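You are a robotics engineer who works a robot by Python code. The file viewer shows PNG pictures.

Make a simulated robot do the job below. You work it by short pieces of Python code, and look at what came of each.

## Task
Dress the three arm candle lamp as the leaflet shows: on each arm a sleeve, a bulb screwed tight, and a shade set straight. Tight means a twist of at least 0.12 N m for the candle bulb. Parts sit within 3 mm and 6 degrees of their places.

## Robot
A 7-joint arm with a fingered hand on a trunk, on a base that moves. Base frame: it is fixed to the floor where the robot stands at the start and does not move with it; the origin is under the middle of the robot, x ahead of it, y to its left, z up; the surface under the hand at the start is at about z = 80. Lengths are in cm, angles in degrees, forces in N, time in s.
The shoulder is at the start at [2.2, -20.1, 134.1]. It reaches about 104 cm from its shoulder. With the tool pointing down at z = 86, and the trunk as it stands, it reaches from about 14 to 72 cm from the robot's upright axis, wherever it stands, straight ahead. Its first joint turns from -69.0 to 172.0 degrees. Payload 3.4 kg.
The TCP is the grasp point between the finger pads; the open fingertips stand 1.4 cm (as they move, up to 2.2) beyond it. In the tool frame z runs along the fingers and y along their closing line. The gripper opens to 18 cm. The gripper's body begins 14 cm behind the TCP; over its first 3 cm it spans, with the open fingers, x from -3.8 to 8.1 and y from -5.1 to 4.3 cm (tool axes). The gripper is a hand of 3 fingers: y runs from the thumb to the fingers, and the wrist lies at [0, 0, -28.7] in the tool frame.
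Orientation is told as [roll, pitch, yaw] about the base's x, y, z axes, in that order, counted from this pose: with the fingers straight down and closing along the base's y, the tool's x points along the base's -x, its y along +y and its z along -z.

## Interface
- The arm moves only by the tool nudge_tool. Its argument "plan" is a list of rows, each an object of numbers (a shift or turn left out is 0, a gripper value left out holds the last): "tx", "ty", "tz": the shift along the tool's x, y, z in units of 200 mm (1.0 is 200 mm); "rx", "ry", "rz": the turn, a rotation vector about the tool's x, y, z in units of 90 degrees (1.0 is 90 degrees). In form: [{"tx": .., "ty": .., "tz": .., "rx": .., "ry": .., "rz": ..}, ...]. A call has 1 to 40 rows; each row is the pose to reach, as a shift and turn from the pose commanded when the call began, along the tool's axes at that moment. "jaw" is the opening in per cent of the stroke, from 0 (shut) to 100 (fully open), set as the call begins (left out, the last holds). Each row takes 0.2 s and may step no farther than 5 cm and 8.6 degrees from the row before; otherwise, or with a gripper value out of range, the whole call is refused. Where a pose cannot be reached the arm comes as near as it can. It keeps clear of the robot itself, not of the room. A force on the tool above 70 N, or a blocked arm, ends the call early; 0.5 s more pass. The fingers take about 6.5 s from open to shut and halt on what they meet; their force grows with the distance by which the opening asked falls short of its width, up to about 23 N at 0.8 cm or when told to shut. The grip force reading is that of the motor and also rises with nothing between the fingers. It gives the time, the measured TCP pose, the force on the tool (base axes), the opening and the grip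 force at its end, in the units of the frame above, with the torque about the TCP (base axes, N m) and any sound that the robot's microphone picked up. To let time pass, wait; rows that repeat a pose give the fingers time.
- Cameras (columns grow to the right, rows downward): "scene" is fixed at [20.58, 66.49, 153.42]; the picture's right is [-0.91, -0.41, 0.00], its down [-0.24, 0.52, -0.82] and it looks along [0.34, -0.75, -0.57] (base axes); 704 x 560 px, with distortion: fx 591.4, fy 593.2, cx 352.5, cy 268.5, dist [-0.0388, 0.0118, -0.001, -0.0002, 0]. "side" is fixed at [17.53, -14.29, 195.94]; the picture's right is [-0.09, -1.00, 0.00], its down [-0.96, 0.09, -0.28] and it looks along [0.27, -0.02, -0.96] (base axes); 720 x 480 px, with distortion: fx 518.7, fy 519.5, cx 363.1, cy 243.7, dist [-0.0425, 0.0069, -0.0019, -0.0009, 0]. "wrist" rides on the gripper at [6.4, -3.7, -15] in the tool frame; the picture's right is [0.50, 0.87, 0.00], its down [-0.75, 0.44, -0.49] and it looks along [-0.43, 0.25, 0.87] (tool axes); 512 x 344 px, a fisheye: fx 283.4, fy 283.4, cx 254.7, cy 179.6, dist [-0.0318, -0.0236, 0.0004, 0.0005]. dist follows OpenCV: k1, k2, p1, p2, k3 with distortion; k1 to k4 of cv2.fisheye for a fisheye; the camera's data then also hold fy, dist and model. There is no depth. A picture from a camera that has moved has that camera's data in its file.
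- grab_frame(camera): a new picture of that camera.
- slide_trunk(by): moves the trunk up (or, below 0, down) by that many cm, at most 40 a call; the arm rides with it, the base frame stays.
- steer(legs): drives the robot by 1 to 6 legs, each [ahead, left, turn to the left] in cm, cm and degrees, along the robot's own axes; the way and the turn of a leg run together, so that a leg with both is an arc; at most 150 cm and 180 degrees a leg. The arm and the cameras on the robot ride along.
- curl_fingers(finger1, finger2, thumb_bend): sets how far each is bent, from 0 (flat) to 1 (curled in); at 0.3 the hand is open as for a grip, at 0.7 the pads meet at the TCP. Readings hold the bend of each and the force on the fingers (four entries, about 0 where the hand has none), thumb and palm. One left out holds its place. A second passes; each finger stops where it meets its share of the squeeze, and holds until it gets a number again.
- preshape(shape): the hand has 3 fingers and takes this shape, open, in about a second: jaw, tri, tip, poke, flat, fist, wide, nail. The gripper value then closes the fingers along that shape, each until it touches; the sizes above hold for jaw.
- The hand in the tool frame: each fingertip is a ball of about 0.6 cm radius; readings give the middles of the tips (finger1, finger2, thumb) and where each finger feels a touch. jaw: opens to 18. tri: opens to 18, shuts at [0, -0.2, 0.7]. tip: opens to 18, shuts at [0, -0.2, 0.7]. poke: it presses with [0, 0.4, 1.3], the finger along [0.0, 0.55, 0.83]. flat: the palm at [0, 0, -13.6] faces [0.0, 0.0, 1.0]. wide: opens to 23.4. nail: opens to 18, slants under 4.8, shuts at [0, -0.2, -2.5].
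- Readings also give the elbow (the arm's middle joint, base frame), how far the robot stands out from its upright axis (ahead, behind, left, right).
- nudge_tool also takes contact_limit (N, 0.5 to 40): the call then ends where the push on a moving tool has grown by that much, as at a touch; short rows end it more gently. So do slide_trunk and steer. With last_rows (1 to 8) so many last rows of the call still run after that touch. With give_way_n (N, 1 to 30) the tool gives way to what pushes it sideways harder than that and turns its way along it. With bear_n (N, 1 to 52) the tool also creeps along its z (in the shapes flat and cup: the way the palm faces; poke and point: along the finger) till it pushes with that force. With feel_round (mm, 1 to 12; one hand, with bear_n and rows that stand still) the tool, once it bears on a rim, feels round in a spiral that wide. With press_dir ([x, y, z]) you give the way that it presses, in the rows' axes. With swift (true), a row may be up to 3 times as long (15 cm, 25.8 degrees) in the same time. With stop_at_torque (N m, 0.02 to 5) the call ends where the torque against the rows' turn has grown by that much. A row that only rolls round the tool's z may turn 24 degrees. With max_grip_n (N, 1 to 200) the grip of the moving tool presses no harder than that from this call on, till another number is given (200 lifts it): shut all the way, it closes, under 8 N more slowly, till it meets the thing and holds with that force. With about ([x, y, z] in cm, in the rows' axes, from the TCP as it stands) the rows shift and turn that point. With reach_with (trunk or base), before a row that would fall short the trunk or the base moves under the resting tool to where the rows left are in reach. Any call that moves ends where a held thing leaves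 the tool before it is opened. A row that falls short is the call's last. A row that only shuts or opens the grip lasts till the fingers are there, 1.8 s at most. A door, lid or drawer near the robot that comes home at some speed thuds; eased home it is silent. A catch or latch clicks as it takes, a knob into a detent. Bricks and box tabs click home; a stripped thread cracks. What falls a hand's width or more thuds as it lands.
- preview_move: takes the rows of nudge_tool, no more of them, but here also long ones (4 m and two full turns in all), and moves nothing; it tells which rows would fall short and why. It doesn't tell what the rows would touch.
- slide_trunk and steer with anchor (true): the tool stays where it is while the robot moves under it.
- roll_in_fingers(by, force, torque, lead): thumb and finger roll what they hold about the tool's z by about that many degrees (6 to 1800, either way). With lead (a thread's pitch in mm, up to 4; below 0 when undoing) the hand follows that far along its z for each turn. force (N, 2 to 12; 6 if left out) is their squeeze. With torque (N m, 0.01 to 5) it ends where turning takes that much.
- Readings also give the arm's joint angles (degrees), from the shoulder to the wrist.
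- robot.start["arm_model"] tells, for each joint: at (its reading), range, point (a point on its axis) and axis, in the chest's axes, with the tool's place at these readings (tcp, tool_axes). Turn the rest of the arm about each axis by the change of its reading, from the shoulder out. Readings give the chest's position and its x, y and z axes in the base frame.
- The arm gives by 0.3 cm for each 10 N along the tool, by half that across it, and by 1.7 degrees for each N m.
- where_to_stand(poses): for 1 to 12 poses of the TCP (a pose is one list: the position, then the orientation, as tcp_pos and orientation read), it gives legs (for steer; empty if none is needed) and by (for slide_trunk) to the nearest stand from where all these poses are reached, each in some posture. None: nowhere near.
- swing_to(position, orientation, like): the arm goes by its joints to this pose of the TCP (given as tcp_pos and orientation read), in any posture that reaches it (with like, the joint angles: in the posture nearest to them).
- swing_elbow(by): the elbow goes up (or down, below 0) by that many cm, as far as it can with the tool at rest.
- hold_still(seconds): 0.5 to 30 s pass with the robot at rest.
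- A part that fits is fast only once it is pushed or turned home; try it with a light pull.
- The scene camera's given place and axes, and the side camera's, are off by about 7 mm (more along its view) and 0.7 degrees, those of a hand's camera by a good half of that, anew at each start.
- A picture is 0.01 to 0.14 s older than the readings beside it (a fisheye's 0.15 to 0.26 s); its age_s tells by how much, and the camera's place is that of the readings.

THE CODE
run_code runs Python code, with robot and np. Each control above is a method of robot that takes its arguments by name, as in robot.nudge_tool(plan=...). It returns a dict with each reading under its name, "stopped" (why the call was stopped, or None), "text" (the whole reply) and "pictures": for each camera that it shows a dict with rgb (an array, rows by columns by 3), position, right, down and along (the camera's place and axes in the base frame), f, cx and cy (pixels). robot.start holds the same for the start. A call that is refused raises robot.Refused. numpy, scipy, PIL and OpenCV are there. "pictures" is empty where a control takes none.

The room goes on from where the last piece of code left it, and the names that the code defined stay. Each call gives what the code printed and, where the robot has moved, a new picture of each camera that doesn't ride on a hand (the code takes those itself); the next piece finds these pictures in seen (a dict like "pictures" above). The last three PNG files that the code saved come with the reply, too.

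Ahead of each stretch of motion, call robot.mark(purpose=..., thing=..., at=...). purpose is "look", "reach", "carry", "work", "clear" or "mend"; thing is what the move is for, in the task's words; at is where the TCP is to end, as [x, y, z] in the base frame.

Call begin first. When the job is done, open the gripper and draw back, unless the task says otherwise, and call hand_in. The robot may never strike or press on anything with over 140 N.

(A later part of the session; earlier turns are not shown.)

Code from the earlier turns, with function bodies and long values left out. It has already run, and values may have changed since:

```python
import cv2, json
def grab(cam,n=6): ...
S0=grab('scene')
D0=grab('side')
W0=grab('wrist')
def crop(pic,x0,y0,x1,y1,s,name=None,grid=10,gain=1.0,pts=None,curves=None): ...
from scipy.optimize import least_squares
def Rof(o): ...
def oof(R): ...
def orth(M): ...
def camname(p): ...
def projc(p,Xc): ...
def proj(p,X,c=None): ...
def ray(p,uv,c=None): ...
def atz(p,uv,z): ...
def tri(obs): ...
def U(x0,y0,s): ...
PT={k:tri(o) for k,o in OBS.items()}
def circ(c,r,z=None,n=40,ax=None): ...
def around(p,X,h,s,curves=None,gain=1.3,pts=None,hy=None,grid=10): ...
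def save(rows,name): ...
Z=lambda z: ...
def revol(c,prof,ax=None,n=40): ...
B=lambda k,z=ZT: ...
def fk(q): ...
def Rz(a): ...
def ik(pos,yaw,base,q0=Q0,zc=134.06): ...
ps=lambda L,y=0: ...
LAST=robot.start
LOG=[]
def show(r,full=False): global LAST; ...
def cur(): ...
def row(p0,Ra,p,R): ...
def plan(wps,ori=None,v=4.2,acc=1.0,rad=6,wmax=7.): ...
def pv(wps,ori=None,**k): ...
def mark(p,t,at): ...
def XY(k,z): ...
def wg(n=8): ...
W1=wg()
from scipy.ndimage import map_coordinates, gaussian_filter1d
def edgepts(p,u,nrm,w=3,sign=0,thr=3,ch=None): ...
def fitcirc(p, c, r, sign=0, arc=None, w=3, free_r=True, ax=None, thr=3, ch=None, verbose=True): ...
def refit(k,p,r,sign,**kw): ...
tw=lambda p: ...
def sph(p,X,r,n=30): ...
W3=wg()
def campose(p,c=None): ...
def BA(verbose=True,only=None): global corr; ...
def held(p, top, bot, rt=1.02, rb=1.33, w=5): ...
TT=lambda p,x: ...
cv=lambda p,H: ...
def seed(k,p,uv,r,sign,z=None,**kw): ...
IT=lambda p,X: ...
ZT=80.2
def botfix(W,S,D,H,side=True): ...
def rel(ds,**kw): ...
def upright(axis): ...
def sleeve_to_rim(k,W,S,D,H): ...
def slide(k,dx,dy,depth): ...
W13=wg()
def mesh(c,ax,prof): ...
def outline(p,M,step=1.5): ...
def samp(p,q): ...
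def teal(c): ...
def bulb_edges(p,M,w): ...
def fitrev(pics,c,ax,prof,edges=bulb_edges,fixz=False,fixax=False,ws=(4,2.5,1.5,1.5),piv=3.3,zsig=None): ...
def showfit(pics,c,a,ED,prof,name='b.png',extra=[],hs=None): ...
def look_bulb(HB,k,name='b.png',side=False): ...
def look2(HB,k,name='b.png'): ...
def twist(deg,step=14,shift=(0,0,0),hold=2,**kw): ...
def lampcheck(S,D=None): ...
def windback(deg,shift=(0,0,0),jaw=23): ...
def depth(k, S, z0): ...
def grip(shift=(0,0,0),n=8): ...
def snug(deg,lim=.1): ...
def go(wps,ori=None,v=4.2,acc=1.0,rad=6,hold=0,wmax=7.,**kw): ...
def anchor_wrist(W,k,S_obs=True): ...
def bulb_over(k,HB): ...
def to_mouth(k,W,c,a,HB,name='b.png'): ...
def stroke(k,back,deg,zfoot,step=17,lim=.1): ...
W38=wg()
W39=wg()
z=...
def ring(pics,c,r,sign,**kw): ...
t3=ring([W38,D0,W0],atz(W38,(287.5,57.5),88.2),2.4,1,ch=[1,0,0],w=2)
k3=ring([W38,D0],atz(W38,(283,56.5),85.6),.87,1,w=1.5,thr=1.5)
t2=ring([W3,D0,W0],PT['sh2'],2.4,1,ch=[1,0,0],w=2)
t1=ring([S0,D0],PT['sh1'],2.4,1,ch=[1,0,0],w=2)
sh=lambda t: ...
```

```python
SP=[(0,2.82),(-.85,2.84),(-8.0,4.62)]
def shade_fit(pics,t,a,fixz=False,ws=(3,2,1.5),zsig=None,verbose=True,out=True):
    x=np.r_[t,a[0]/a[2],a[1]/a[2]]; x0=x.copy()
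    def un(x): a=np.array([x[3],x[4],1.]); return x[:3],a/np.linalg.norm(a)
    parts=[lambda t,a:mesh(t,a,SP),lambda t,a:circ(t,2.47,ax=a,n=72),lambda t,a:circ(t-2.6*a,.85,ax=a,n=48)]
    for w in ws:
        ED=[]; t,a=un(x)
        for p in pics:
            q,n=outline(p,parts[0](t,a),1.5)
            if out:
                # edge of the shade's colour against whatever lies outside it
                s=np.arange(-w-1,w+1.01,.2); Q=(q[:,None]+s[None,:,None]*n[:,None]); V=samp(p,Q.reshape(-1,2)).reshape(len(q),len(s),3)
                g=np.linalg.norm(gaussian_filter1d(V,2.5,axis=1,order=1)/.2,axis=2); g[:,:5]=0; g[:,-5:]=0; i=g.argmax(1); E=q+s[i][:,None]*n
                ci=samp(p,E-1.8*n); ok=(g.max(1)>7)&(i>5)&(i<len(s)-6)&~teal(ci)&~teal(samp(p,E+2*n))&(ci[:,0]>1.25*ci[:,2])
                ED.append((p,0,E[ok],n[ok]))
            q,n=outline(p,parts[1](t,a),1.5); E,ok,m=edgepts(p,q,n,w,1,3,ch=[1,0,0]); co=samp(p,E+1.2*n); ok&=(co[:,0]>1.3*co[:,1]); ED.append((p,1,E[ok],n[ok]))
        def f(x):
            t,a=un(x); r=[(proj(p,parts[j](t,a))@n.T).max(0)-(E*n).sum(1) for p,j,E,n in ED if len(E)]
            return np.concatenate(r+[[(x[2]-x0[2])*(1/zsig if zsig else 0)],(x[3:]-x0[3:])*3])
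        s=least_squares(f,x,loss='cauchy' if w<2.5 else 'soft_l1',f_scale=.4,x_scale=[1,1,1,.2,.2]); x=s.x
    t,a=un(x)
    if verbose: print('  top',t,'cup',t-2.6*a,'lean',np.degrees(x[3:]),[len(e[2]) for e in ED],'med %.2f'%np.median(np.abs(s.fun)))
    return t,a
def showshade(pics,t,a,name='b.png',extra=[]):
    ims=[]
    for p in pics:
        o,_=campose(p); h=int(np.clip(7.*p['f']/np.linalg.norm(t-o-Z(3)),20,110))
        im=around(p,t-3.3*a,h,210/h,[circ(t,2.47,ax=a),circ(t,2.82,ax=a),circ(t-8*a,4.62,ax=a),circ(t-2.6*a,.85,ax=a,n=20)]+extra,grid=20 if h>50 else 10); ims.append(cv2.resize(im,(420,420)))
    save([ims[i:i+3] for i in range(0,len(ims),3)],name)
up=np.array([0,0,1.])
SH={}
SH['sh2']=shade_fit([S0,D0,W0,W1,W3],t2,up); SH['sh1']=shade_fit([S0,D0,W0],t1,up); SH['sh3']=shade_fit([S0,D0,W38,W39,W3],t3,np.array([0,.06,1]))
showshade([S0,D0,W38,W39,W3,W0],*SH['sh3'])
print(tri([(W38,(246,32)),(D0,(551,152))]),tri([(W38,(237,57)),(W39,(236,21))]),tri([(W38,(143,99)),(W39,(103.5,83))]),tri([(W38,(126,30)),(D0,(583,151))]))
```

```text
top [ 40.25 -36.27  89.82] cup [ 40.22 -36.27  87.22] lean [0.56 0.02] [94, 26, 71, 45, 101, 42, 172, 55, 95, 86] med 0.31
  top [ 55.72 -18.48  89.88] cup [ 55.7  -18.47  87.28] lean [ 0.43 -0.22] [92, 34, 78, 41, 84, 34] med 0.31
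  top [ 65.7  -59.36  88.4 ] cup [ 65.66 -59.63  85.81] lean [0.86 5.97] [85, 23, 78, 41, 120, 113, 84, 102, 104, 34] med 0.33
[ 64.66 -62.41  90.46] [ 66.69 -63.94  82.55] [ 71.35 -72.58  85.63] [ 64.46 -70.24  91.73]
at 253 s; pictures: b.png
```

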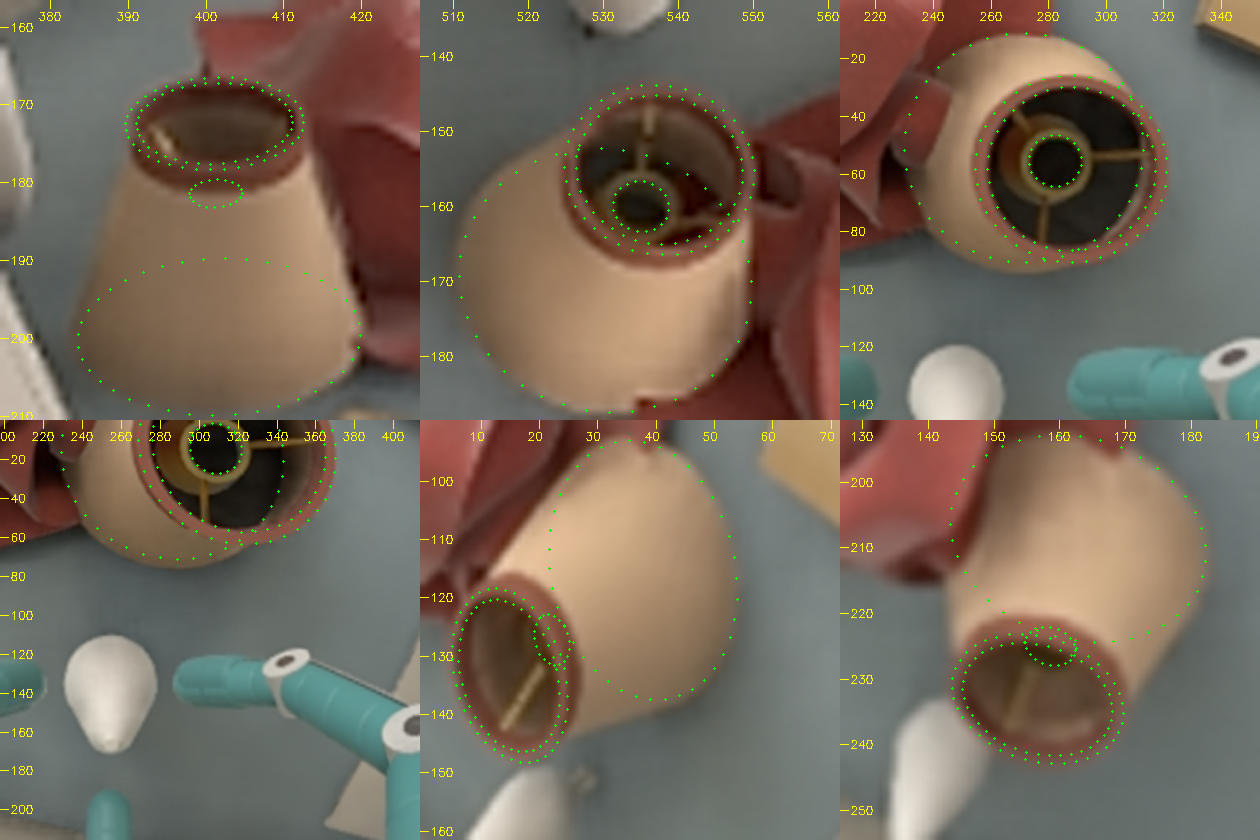

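```python
print(tri([(S0,(439,152)),(D0,(583,151))]))
mark('clear','bulb',XY('B',107))
show(robot.nudge_tool(plan=[{}],jaw=27))
t,a=SH['sh3']; a=np.array([.005,.085,1]); a/=np.linalg.norm(a)
Rg=upright(a).T@Rof([0,0,-60])
mark('reach','shade',t+.15*a)
go([XY('B',109),[63.5,-20,105],[62.5,-56,100],t+8*a,t+4*a],Rg,v=4.6,acc=.9,rad=5,jaw=41)
W46=wg(); S46=grab('scene',3); D46=grab('side',3)
tw_,aw=shade_fit([W46],t,a,ws=(6,4,3,2,1.5)); print(IT(W46,tw_),np.degrees(W46['R'].T@aw)[:2])
t_,a_=shade_fit([W46,S0,D0],tw_,aw); print(IT(W46,t_),np.degrees(W46['R'].T@a_)[:2])
showshade([W46,S46,D46],tw_,aw); crop(W46,0,0,512,344,2,'a.png',grid=20)
for k in 'ABC': depth(k,S46,-1.4)
```

```text
[ 61.28 -67.84  92.32]
clock: 254.2 | tcp_pos: [54.05, 15.2, 97.2] | orientation: [-0.2, 0.1, -78.7] | wrist_force: [-0.7, -0.1, 0.3] | mean force: [-0.23, 0.92, 0.19] | moment: [-0.03, 0.02, -0.02] | finger_gap: 4.77 | grasp_force: 0.0 | bend: [0.59, 0.59, 0.59] | finger forces: [0.0, 0.0, 0.0, 0.0, 0.1, 0.0] | fingertips: [[2.54, 1.54, 0.74], [-2.62, 1.37, 0.71], [0.0, -3.05, 0.69]] | joint angles: [64.9, 37.8, -75.7, 127.2, 72.9, -100.6, 104.3] | joints allow a turn about the tool's z of: [70.0, -280.0]
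clock: 259.7 | tcp_pos: [65.63, -58.89, 92.7] | orientation: [-2.5, -4.4, -60.1] | wrist_force: [-0.4, 0.1, 0.1] | moment: [0.02, -0.03, 0.01] | finger_gap: 7.34 | grasp_force: 0.1 | bend: [0.54, 0.54, 0.54] | finger forces: [0.0, 0.1, 0.0, 0.0, 0.1, 0.1] | fingertips: [[3.83, 2.17, 0.69], [-3.77, 2.06, 0.61], [0.01, -4.37, 0.71]] | joint angles: [71.9, 113.9, -99.3, 100.4, 87.2, -64.4, -11.8] | joints allow a turn about the tool's z of: [180.0, -150.0]
  top [ 65.53 -59.47  88.59] cup [ 65.53 -59.69  86.  ] lean [-0.09  4.94] [197, 133] med 0.16
[-0.13 -0.2   4.15] [-0.08 -0.12]
  top [ 65.55 -59.49  88.51] cup [ 65.56 -59.7   85.92] lean [-0.25  4.64] [194, 134, 81, 23, 79, 41] med 0.29
[-0.16 -0.18  4.22] [-0.26 -0.4 ]
  bulb foot from socket top [-0.   -0.   -1.41] 113
  bulb foot from socket top [-0.   -0.   -1.44] 109
  bulb foot from socket top [ 0.    0.   -1.39] 125
at 260 s; pictures: scene, side, b.png, a.png
```

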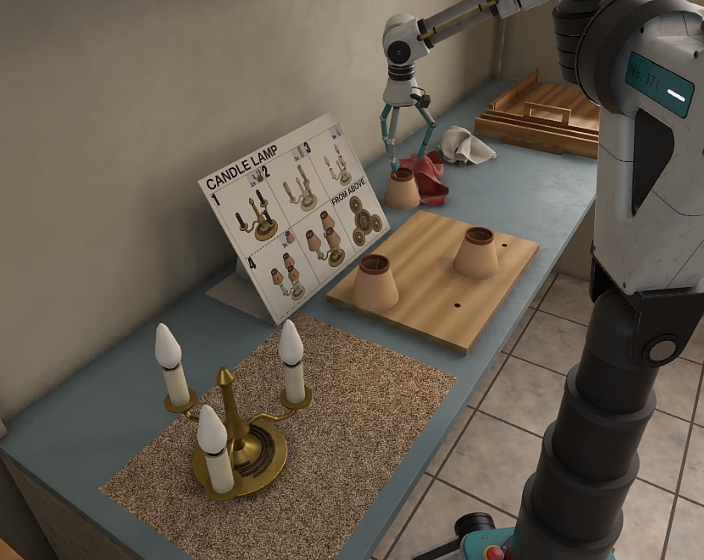

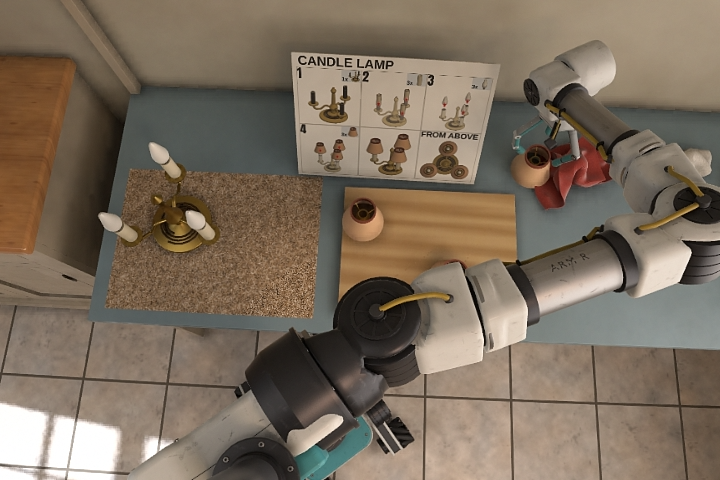

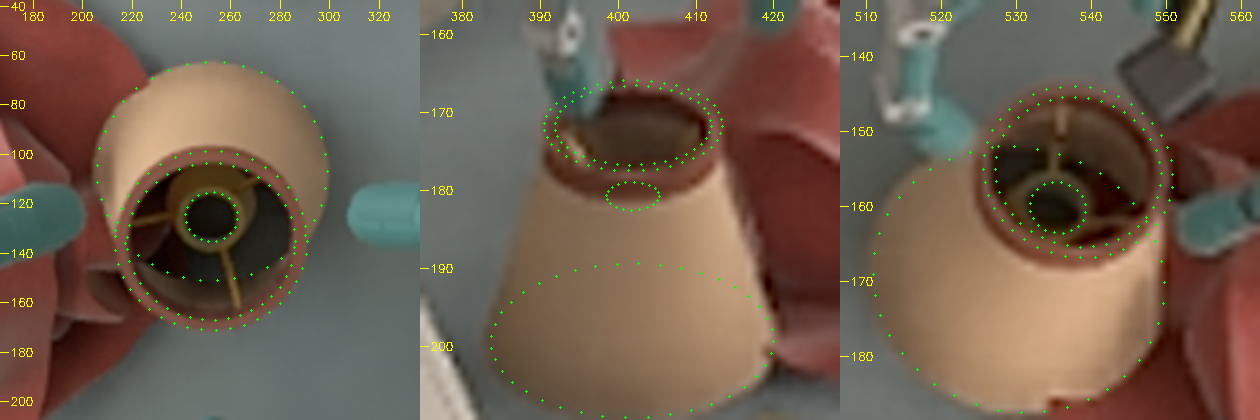

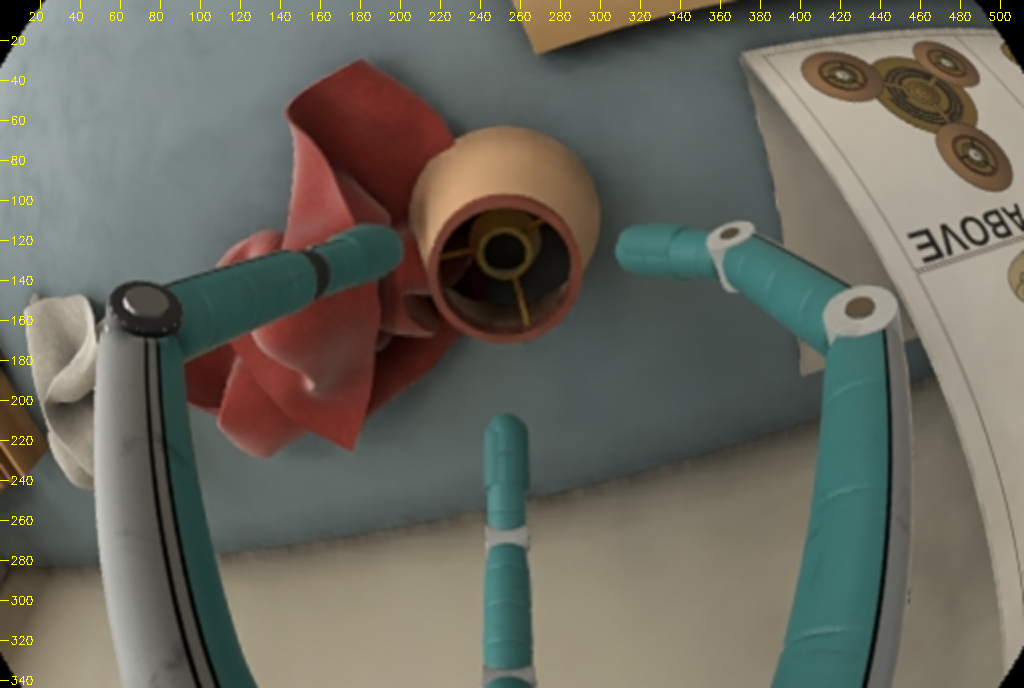

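```python
p0,Ra=cur()
go([p0+Ra@np.array([-.13,-.21,4.12])],None,v=1.5,acc=.5,jaw=37)
W47=wg(); tw_,aw=shade_fit([W47],t_,a_,ws=(6,4,3,2,1.5)); o=IT(W47,tw_); print(o)
if np.hypot(*o[:2])<.3 and -.15<o[2]<.35:
    show(robot.nudge_tool(plan=[{},{},{}],jaw=0,max_grip_n=6))
W48=wg(); S48=grab('scene',3); D48=grab('side',3)
tw_,aw=shade_fit([W48],tw_,aw,ws=(6,4,3,2,1.5)); HSH=(IT(W48,tw_),W48['R'].T@aw); print(HSH[0],np.degrees(HSH[1][:2]))
showshade([W48,S48,D48],tw_,aw)
save([[crop(p,290,95,400,245,4) for p in(S0,S48)]],'a.png')
```

```text
clock: 261.2 | tcp_pos: [65.52, -59.61, 88.82] | orientation: [-2.5, -4.4, -60.1] | wrist_force: [0.8, 0.0, 1.2] | moment: [0.02, -0.03, 0.0] | finger_gap: 6.62 | grasp_force: 0.1 | bend: [0.55, 0.55, 0.55] | finger forces: [0.1, 0.0, 0.0, 0.1, 0.0, 0.0] | fingertips: [[3.38, 1.98, 0.7], [-3.39, 1.99, 0.66], [-0.03, -4.03, 0.75]] | joint angles: [70.6, 111.1, -104.6, 97.2, 87.4, -57.9, -12.0] | joints allow a turn about the tool's z of: [180.0, -150.0]
  top [ 65.7  -59.41  88.66] cup [ 65.7  -59.63  86.07] lean [-0.05  4.89] [211, 165] med 0.17
[0.09 0.26 0.14]
clock: 263.1 | tcp_pos: [65.52, -59.61, 88.81] | orientation: [-2.5, -4.4, -60.1] | wrist_force: [-0.3, -0.1, -0.2] | mean force: [-0.03, 0.16, -0.01] | moment: [0.04, 0.01, 0.01] | finger_gap: 5.16 | grasp_force: 6.3 | bend: [0.58, 0.59, 0.58] | finger forces: [5.8, 5.3, 0.0, 0.0, 5.6, 0.0] | fingertips: [[2.83, 1.62, 0.7], [-2.68, 1.66, 0.68], [-0.04, -3.19, 0.65]] | touch: [[2.56, 1.41, 0.73], [-2.35, 1.32, 0.7], [0.14, -2.77, 0.7]] | joint angles: [70.6, 111.1, -104.6, 97.2, 87.3, -57.8, -12.0] | joints allow a turn about the tool's z of: [180.0, -150.0]
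  top [ 65.53 -59.58  88.82] cup [ 65.55 -59.78  86.23] lean [-0.6   4.52] [189, 160] med 0.19
[ 0.02  0.02 -0.02] [-0.19 -0.77]
at 263 s; pictures: scene, side, b.png, a.png
```

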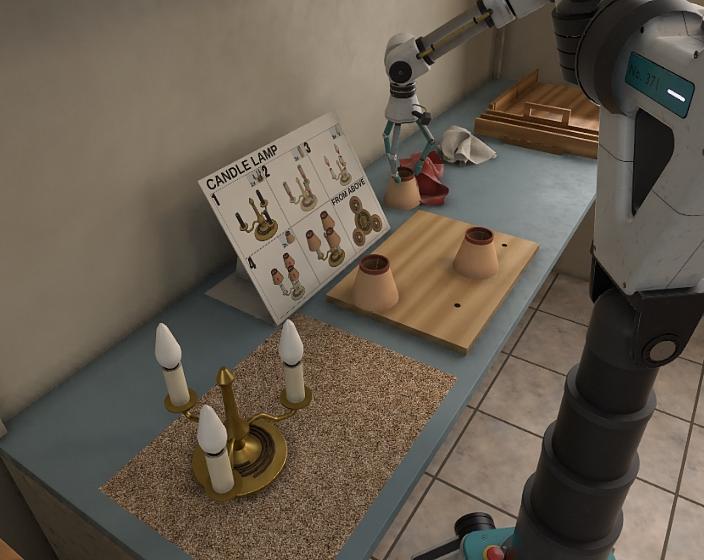

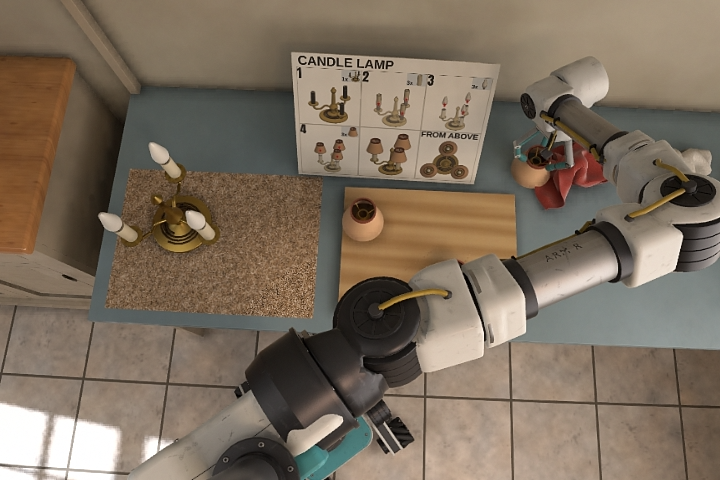

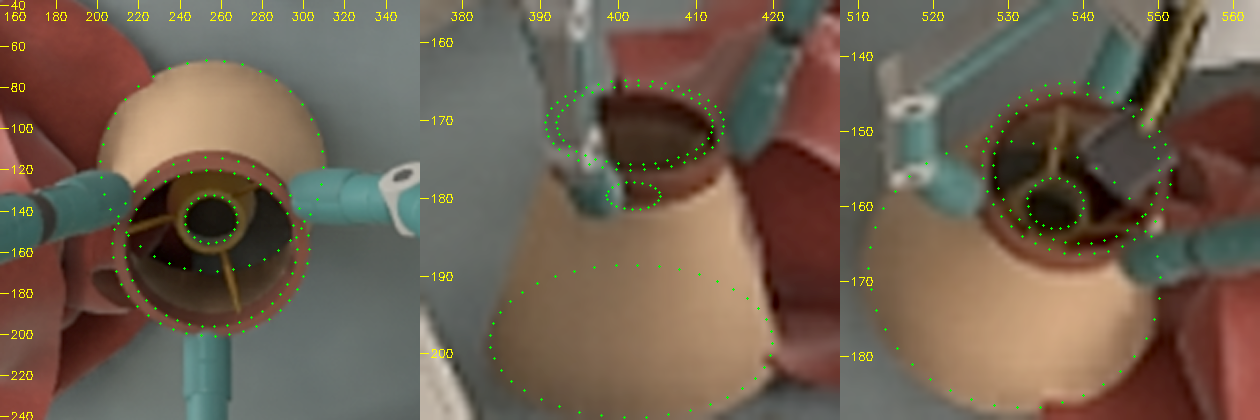

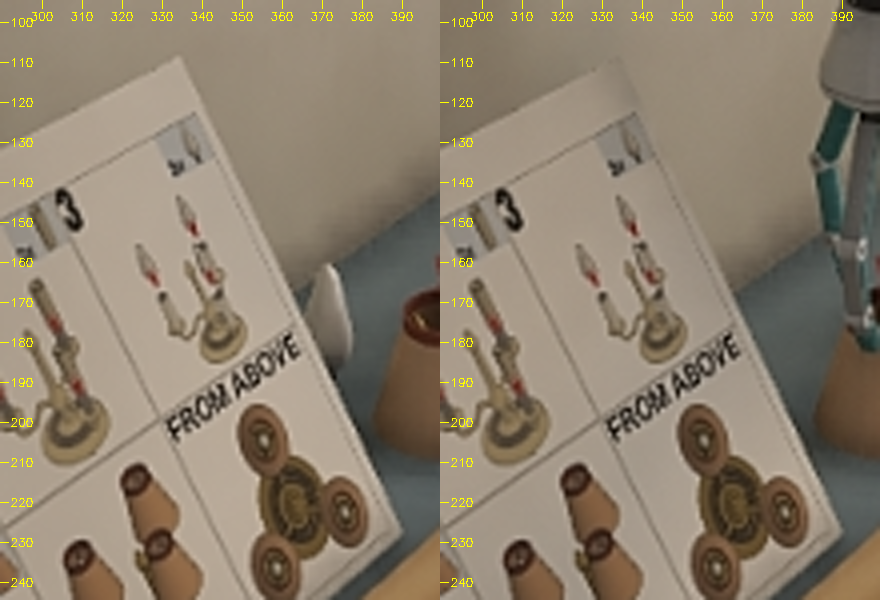

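```python
mark('carry','shade',XY('A',103.3))
p0,Ra=cur()
go([p0+[.1,2.2,2.6],p0+[-1.5,3,11]],[0,0,-55],v=1.8,acc=.5,rad=2)
W49=wg(); S49=grab('scene',3); D49=grab('side',3)
tw_,aw=shade_fit([W49],TT(W49,HSH[0]),W49['R']@HSH[1],ws=(6,4,3,2,1.5)); HSH=(IT(W49,tw_),W49['R'].T@aw); print(HSH[0],np.degrees(HSH[1][:2]))
showshade([W49,S49,D49],tw_,aw)
save([[crop(p,360,110,470,220,5) for p in(S0,S49)]],'a.png')
```

```text
clock: 265.7 | tcp_pos: [63.95, -56.54, 99.64] | orientation: [-0.1, -0.1, -55.0] | wrist_force: [0.5, 0.0, 0.3] | moment: [-0.01, -0.04, 0.0] | finger_gap: 5.16 | grasp_force: 6.2 | bend: [0.59, 0.59, 0.58] | finger forces: [5.9, 5.3, 0.1, 0.1, 5.6, 0.1] | fingertips: [[2.83, 1.62, 0.7], [-2.68, 1.66, 0.68], [-0.04, -3.19, 0.65]] | touch: [[2.51, 1.39, 0.7], [-2.36, 1.28, 0.73], [0.05, -2.77, 0.68]] | joint angles: [72.7, 119.8, -89.7, 105.3, 94.1, -73.4, -19.7] | joints allow a turn about the tool's z of: [190.0, -150.0]
  top [ 64.03 -56.54  99.68] cup [ 64.05 -56.52  97.08] lean [-0.47 -0.52] [188, 153] med 0.16
[-0.05  0.06 -0.04] [-0.25 -0.78]
at 267 s; pictures: scene, side, b.png, a.png
```

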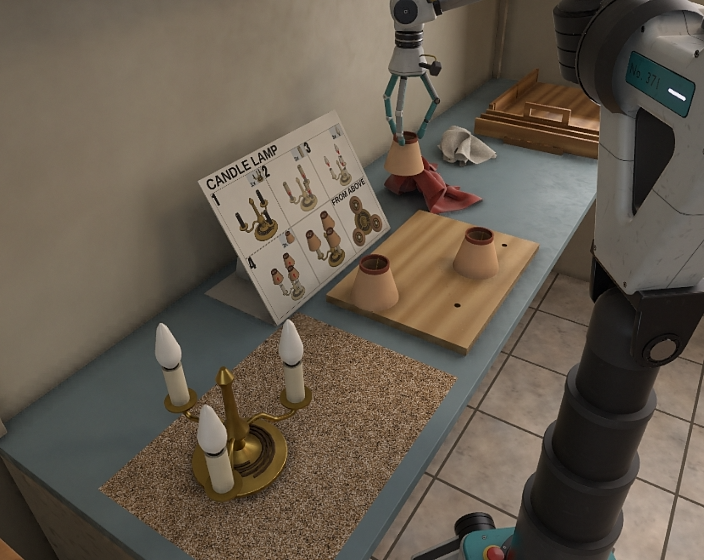

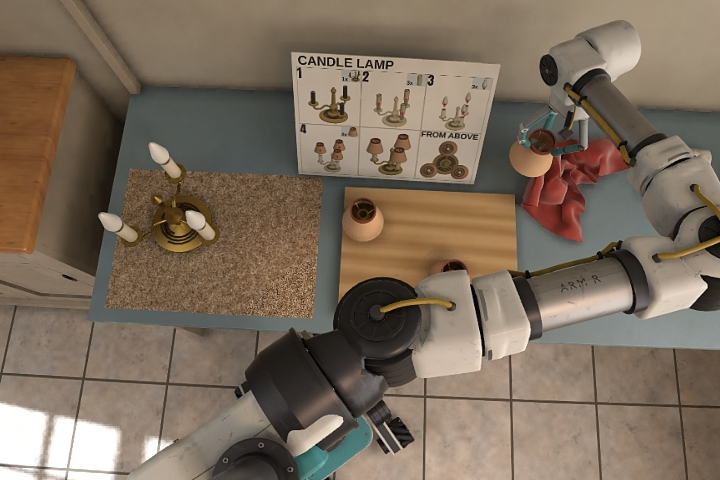

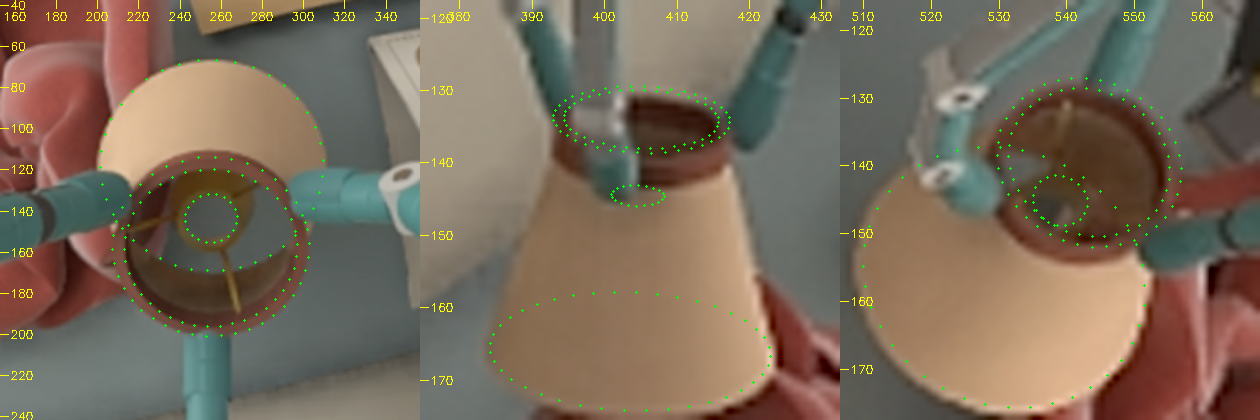

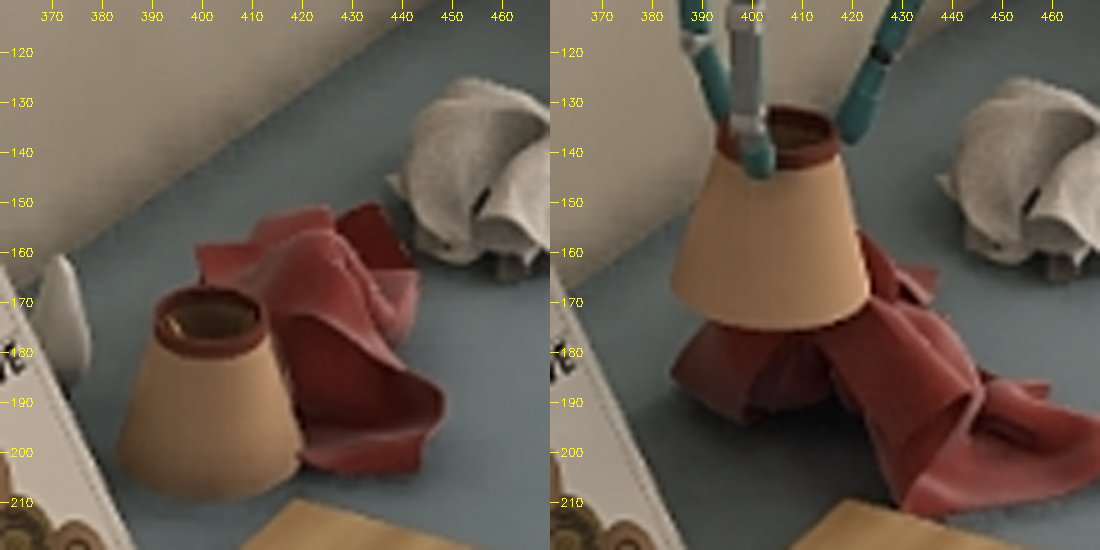

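```python
save([[crop(p,505,115,650,255,4.4,gain=1.3) for p in(D0,D49)],[crop(p,365,115,510,235,4.4,gain=1.3) for p in(S0,S49)]],'a.png')
crop(W49,0,0,512,344,2,'b.png',grid=20)
def redmask(p,box):
    I=p['f32']; m=(I[...,0]>1.45*I[...,1])&(I[...,1]<1.22*I[...,2]+4)&(I[...,0]>25); M=np.zeros_like(m); x0,y0,x1,y1=box; M[y0:y1,x0:x1]=m[y0:y1,x0:x1]
    M=cv2.morphologyEx(M.astype(np.uint8),cv2.MORPH_CLOSE,np.ones((3,3))); return cv2.morphologyEx(M,cv2.MORPH_OPEN,np.ones((5,5)))>0
for n,p,box,z in[('D0',D0,(505,115,650,255),82.7),('D49',D49,(505,115,650,255),82),('S0',S0,(365,140,510,235),82.7),('S49',S49,(365,145,510,235),82),('W0',W0,(70,150,185,222),82.7),('W46',W46,(80,20,235,240),82.7),('W49',W49,(0,0,250,300),82)]:
    M=redmask(p,box); v,u=np.nonzero(M); print(n,M.sum(),u.mean(),v.mean(),atz(p,(u.mean(),v.mean()),z))
```

```text
D0 3666 579.9601745771959 167.9582651391162 [ 64.04 -71.35  82.7 ]
D49 5197 569.3525110640754 185.94920146238215 [ 59.99 -68.17  82.  ]
S0 1553 426.5235028976175 176.32775273663876 [ 62.67 -70.95  82.7 ]
S49 1959 432.7590607452782 190.64012251148546 [ 58.98 -65.1   82.  ]
W0 3179 121.87669078326518 187.9383453916326 [ 63.53 -70.5   82.7 ]
W46 13039 169.61484776439912 138.0599739243807 [ 63.54 -68.44  82.7 ]
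W49 13389 175.4464112331018 105.77055792068116 [ 60.89 -65.55  82.  ]
at 267 s; pictures: a.png, b.png
```

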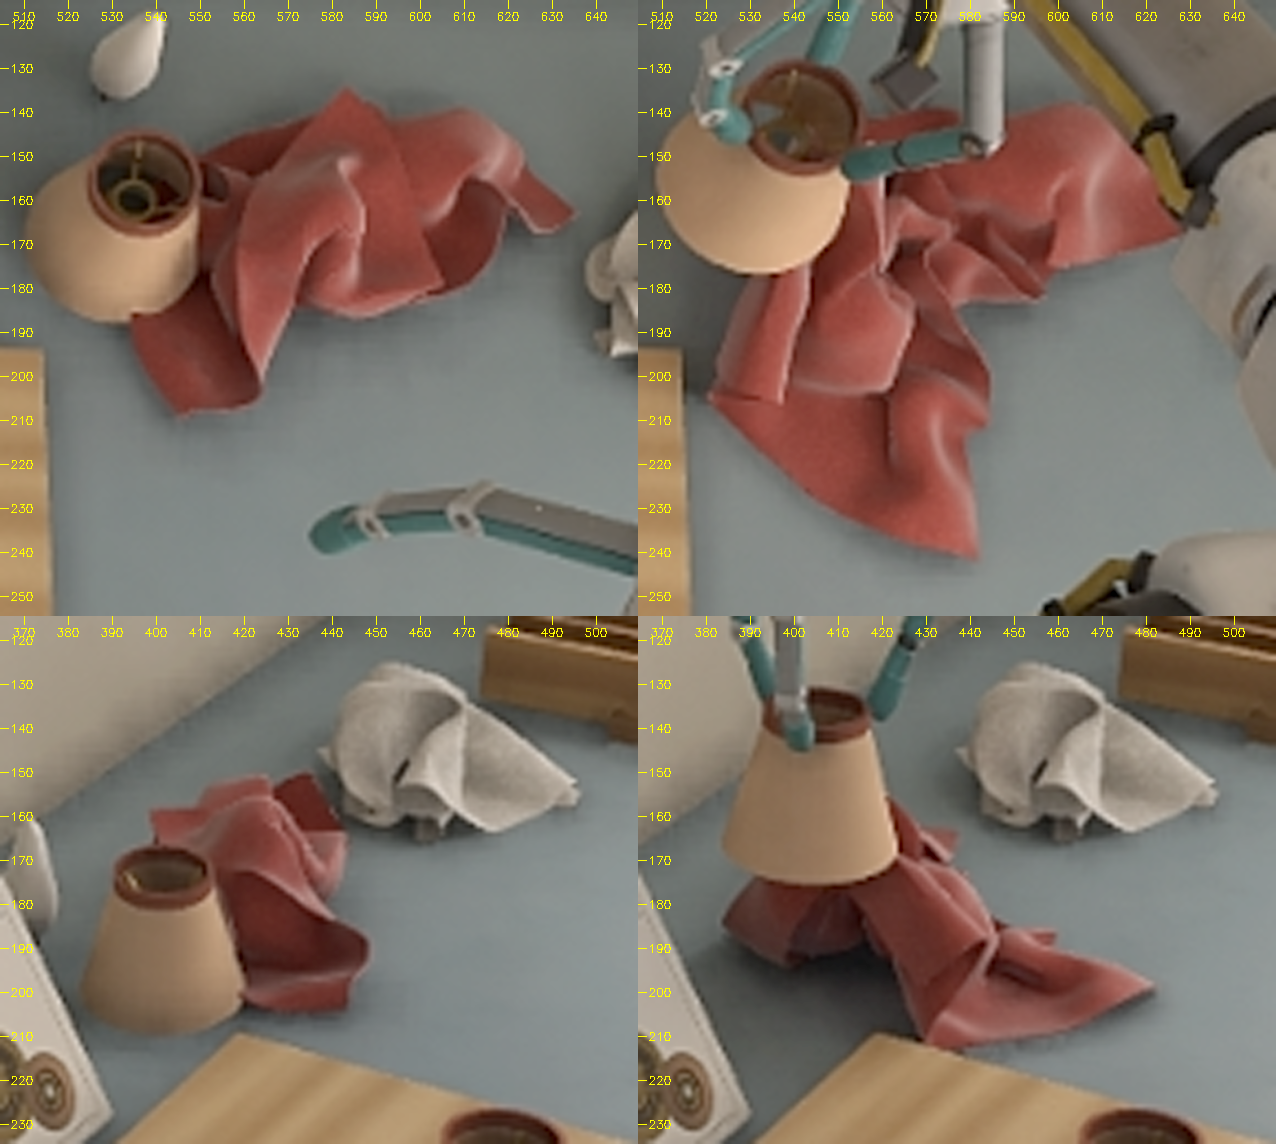

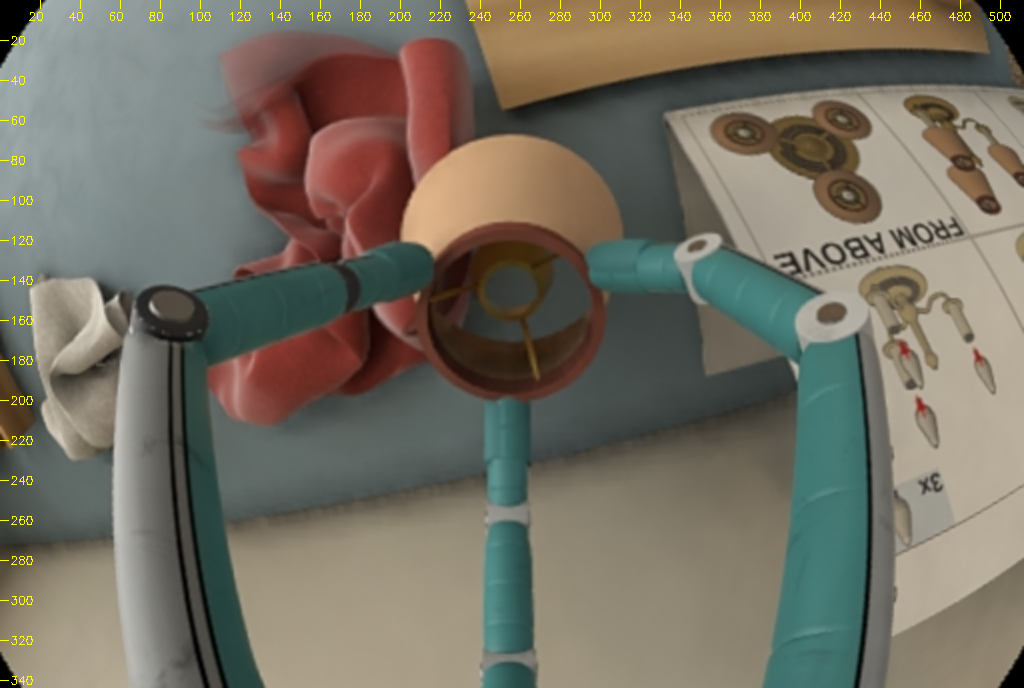

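```python
W50=wg(); S50=grab('scene',3); D50=grab('side',3)
print(np.abs(D50['f32']-D49['f32'])[130:250,515:630].mean())
crop(W50,90,0,330,230,4.5,'a.png',gain=1.4,grid=20)
def ortho(p,z,x=(44,78),y=(-92,-52),s=14):
    X,Y=np.meshgrid(np.arange(x[1],x[0],-1/s),np.arange(y[1],y[0],-1/s),indexing='ij'); u=proj(p,np.stack([X.ravel(),Y.ravel(),np.full(X.size,z)],1)).reshape(*X.shape,2).astype(np.float32)
    im=cv2.remap(p['rgb'],u[...,0],u[...,1],cv2.INTER_CUBIC)
    for v in range(int(np.ceil(x[0]/5)*5),x[1],5): cv2.putText(im,str(v),(0,int((x[1]-v)*s)+4),0,.4,(255,255,0),1)
    for v in range(int(np.ceil(y[0]/5)*5),y[1],5): cv2.putText(im,str(v),(int((y[1]-v)*s)-12,12),0,.4,(255,255,0),1)
    return im
save([[ortho(p,81.5) for p in(D50,W50)],[ortho(S50,81.5),ortho(D0,82.5)]],'b.png')
```

```text
0.4811111
at 267 s; pictures: a.png, b.png
```

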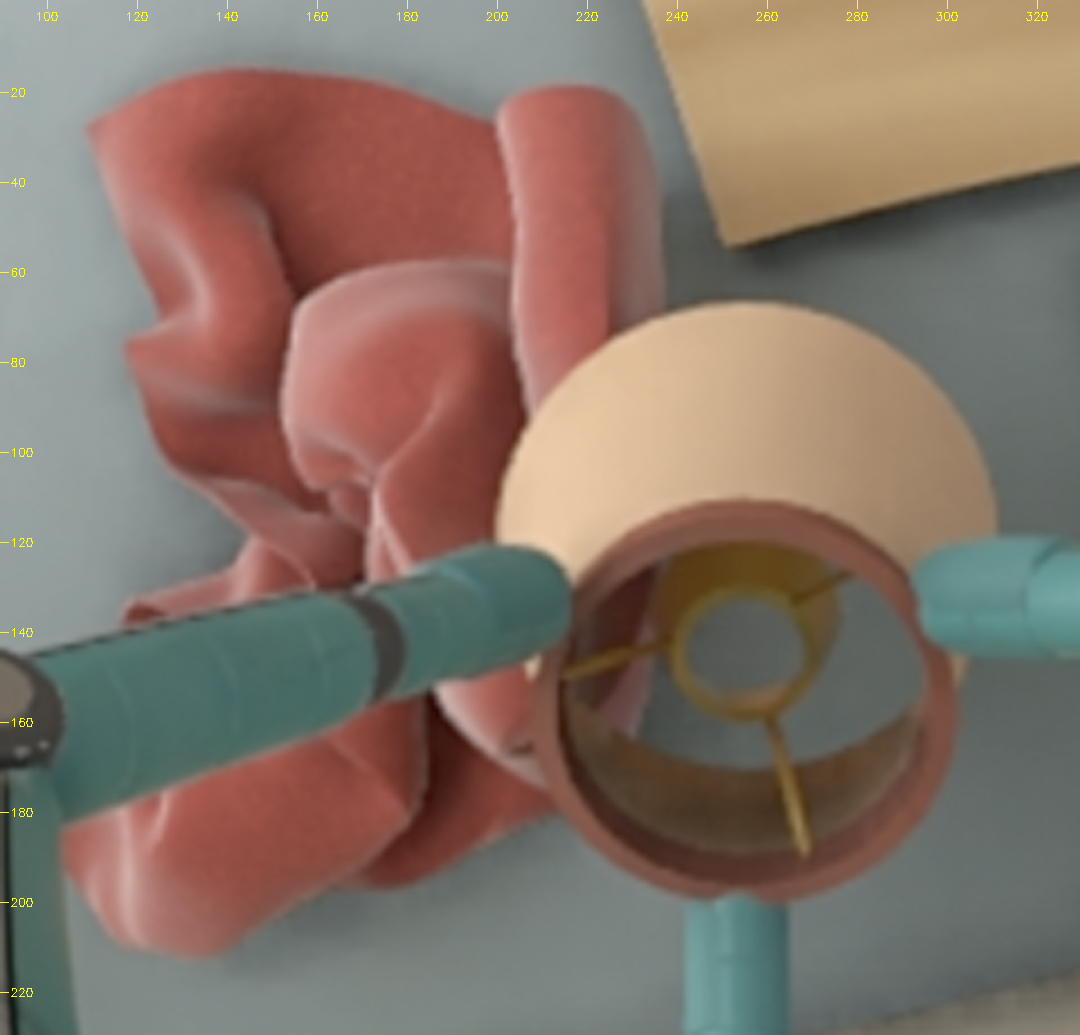

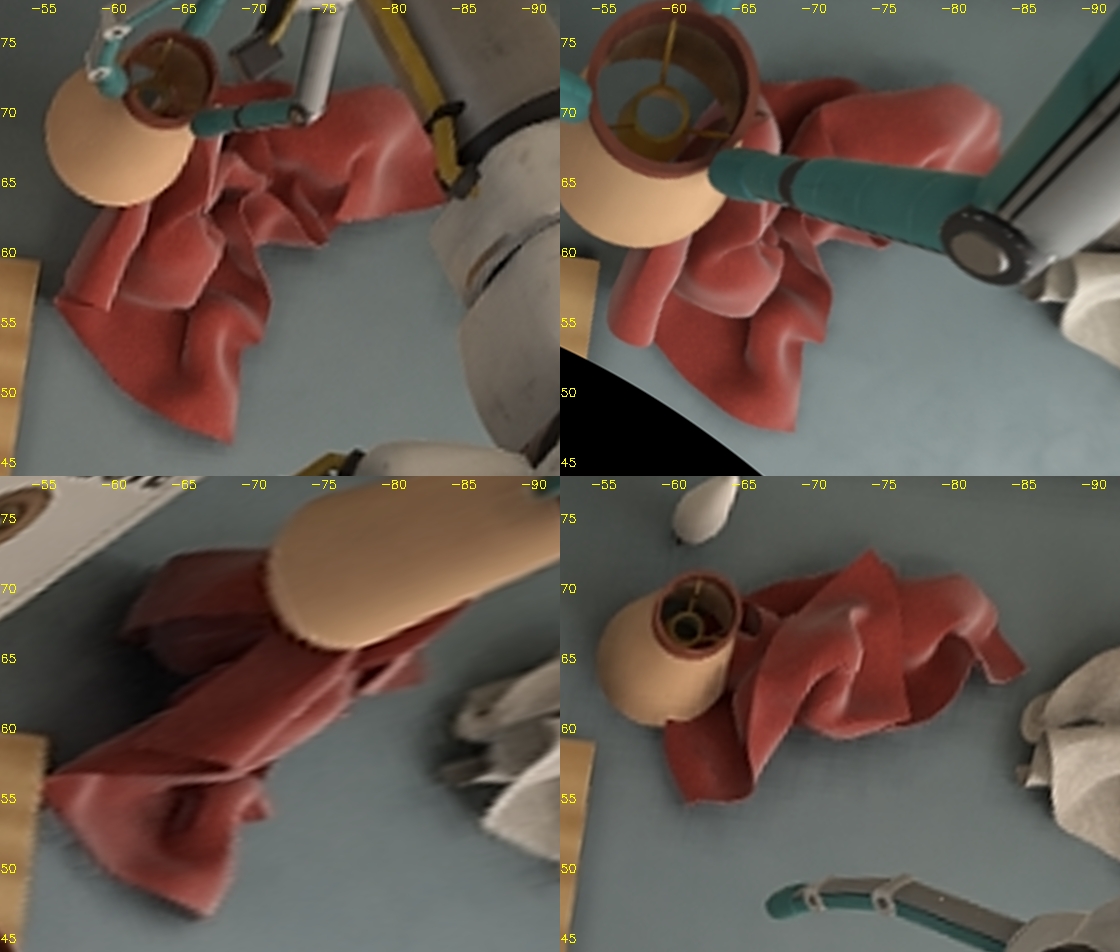

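```python
t,a=shade_fit([W50,S50,D50],tw_,aw); rimc=t-8*a; print(rimc)
save([[crop(S50,375,145,490,222,10,gain=2.0)]],'a.png')
save([[crop(D50,505,130,595,220,11,gain=1.6)]],'b.png')
save([[crop(W48,170,55,290,200,4.5,gain=1.8),crop(W50,170,55,290,200,4.5,gain=1.8)]],'c.png')
```

```text
top [ 64.04 -56.55  99.65] cup [ 64.06 -56.52  97.05] lean [-0.45 -0.6 ] [185, 150, 77, 7, 70, 27] med 0.30
[ 64.1  -56.47  91.65]
at 267 s; pictures: a.png, b.png, c.png
```

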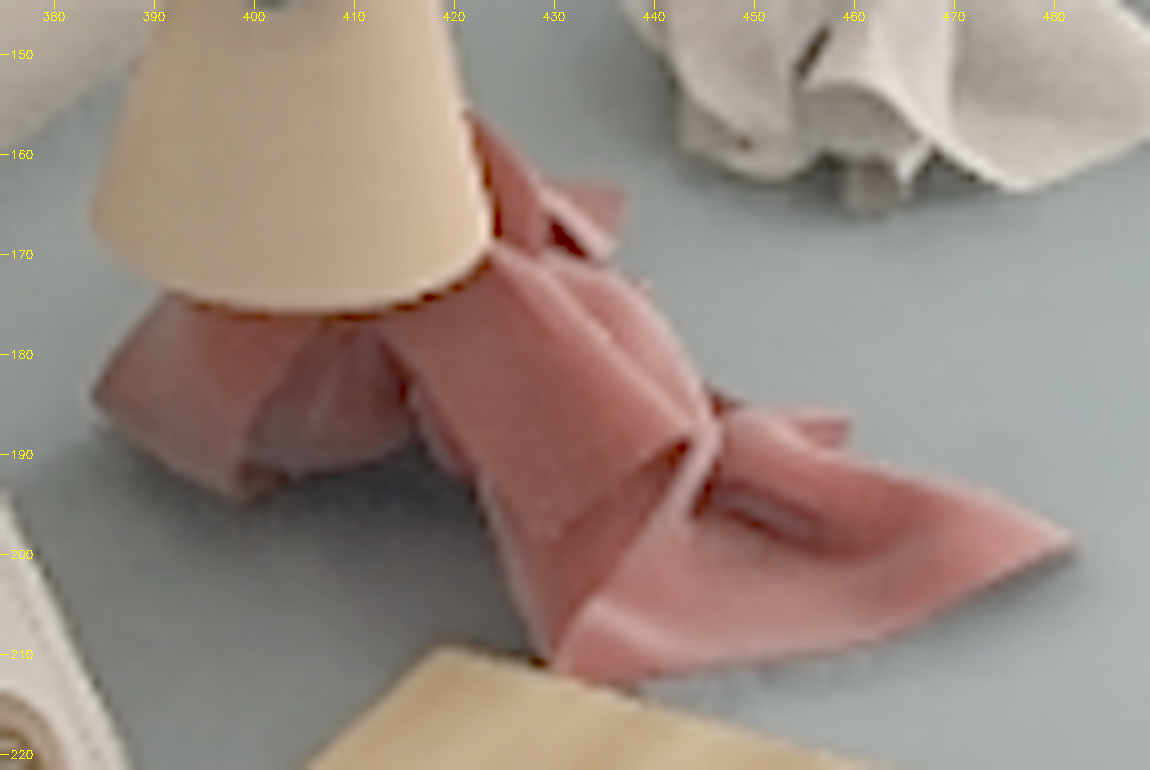

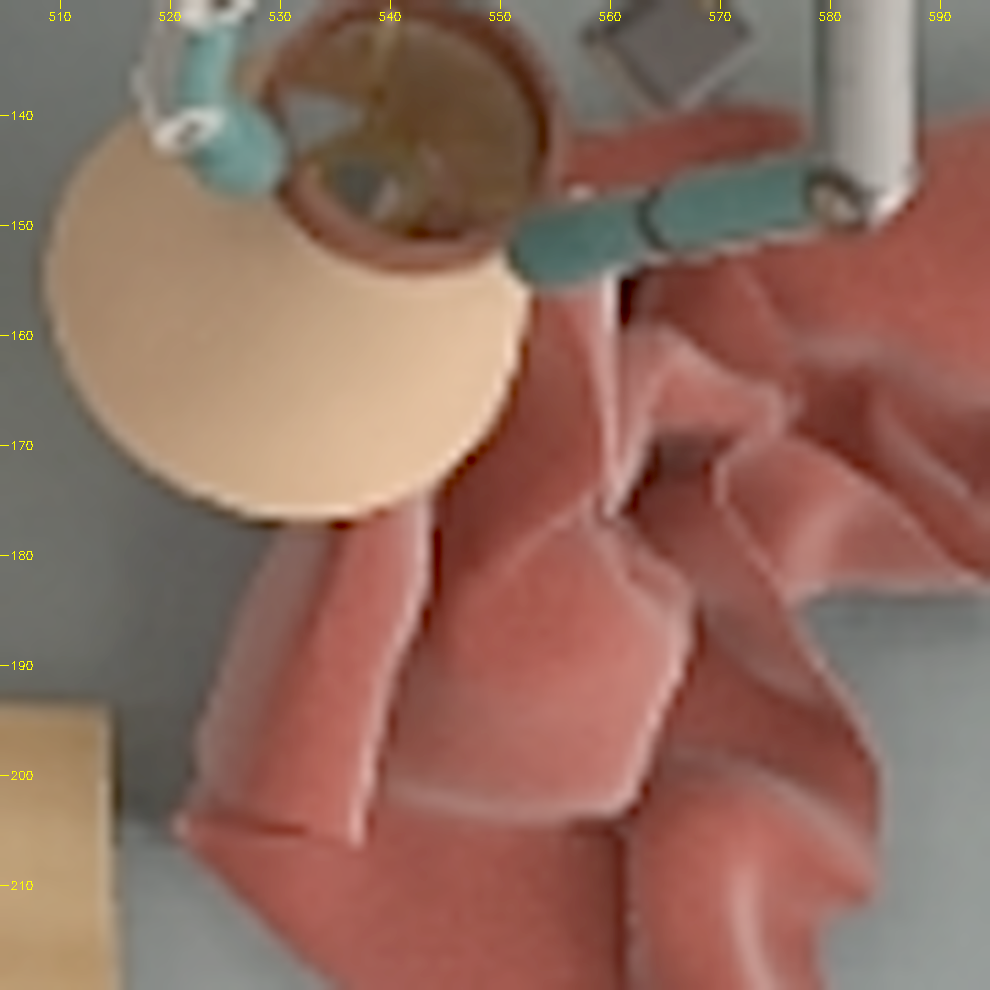

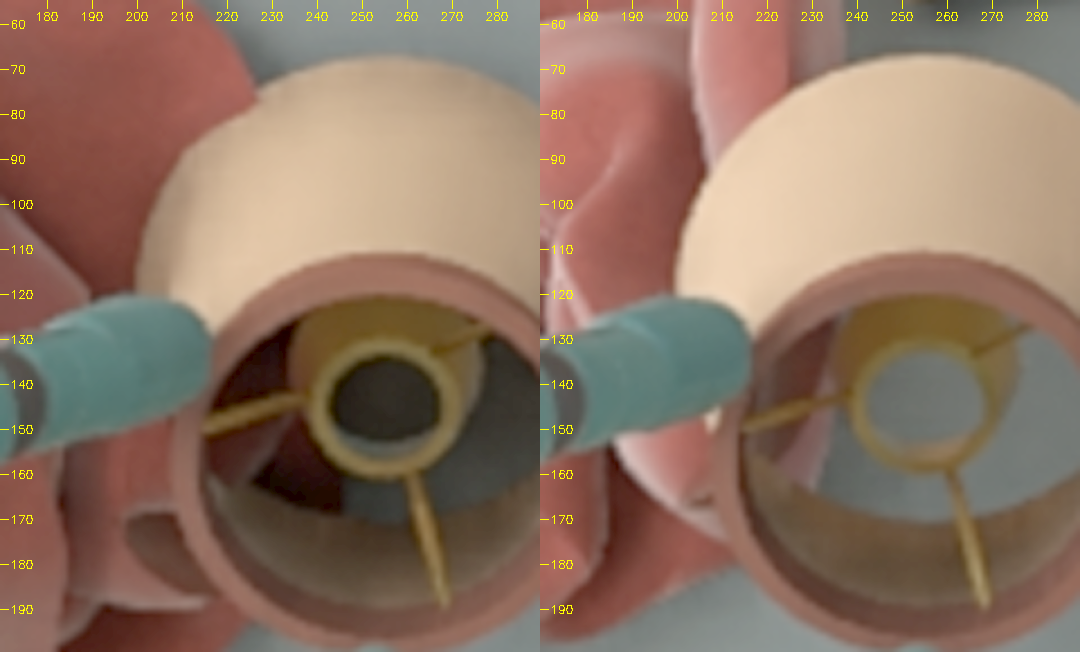

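```python
for nm,o in [('ridge top',[(S50,(424,169)),(D50,(543,175)),(W50,(208,90))]),('corner',[(S50,(444,187.5)),(D50,(537,206)),(W50,(201,25))]),('foot',[(S50,(430,212)),(D50,(520.5,204.5))]),('front corner',[(S50,(482,199)),(D50,(582,241)),(W50,(109,28))])]:
    X=tri(o); print(nm,X,[np.round(proj(p,X)-u,1).tolist() for p,u in o],[atz(p,u,91.65)-rimc for p,u in o] if nm=='ridge top' else '')
print([ (l['clock'],l.get('mean force'),l['wrist_force']) for l in LOG[-4:]])
```

```text
ridge top [ 59.95 -59.04  90.47] [[-0.8, 0.1], [0.9, -0.2], [0.3, -2.2]] [array([-5.05, -0.3 , -0.  ]), array([-4.64, -1.87, -0.  ]), array([-4.11, -2.42, -0.  ])]
corner [ 54.09 -57.51  87.32] [[-0.3, 0.4], [0.4, -0.7], [-0.4, -1.5]] 
foot [ 56.72 -56.05  80.97] [[-0.3, -0.1], [0.1, 0.3]] 
front corner [ 46.87 -69.26  80.1 ] [[0.4, -0.0], [-0.0, -0.2], [0.4, 0.1]] 
[(259.7, None, [-0.4, 0.1, 0.1]), (261.2, None, [0.8, 0.0, 1.2]), (263.1, [-0.03, 0.16, -0.01], [-0.3, -0.1, -0.2]), (265.7, None, [0.5, 0.0, 0.3])]
at 267 s; pictures: none, as the robot has not moved
```

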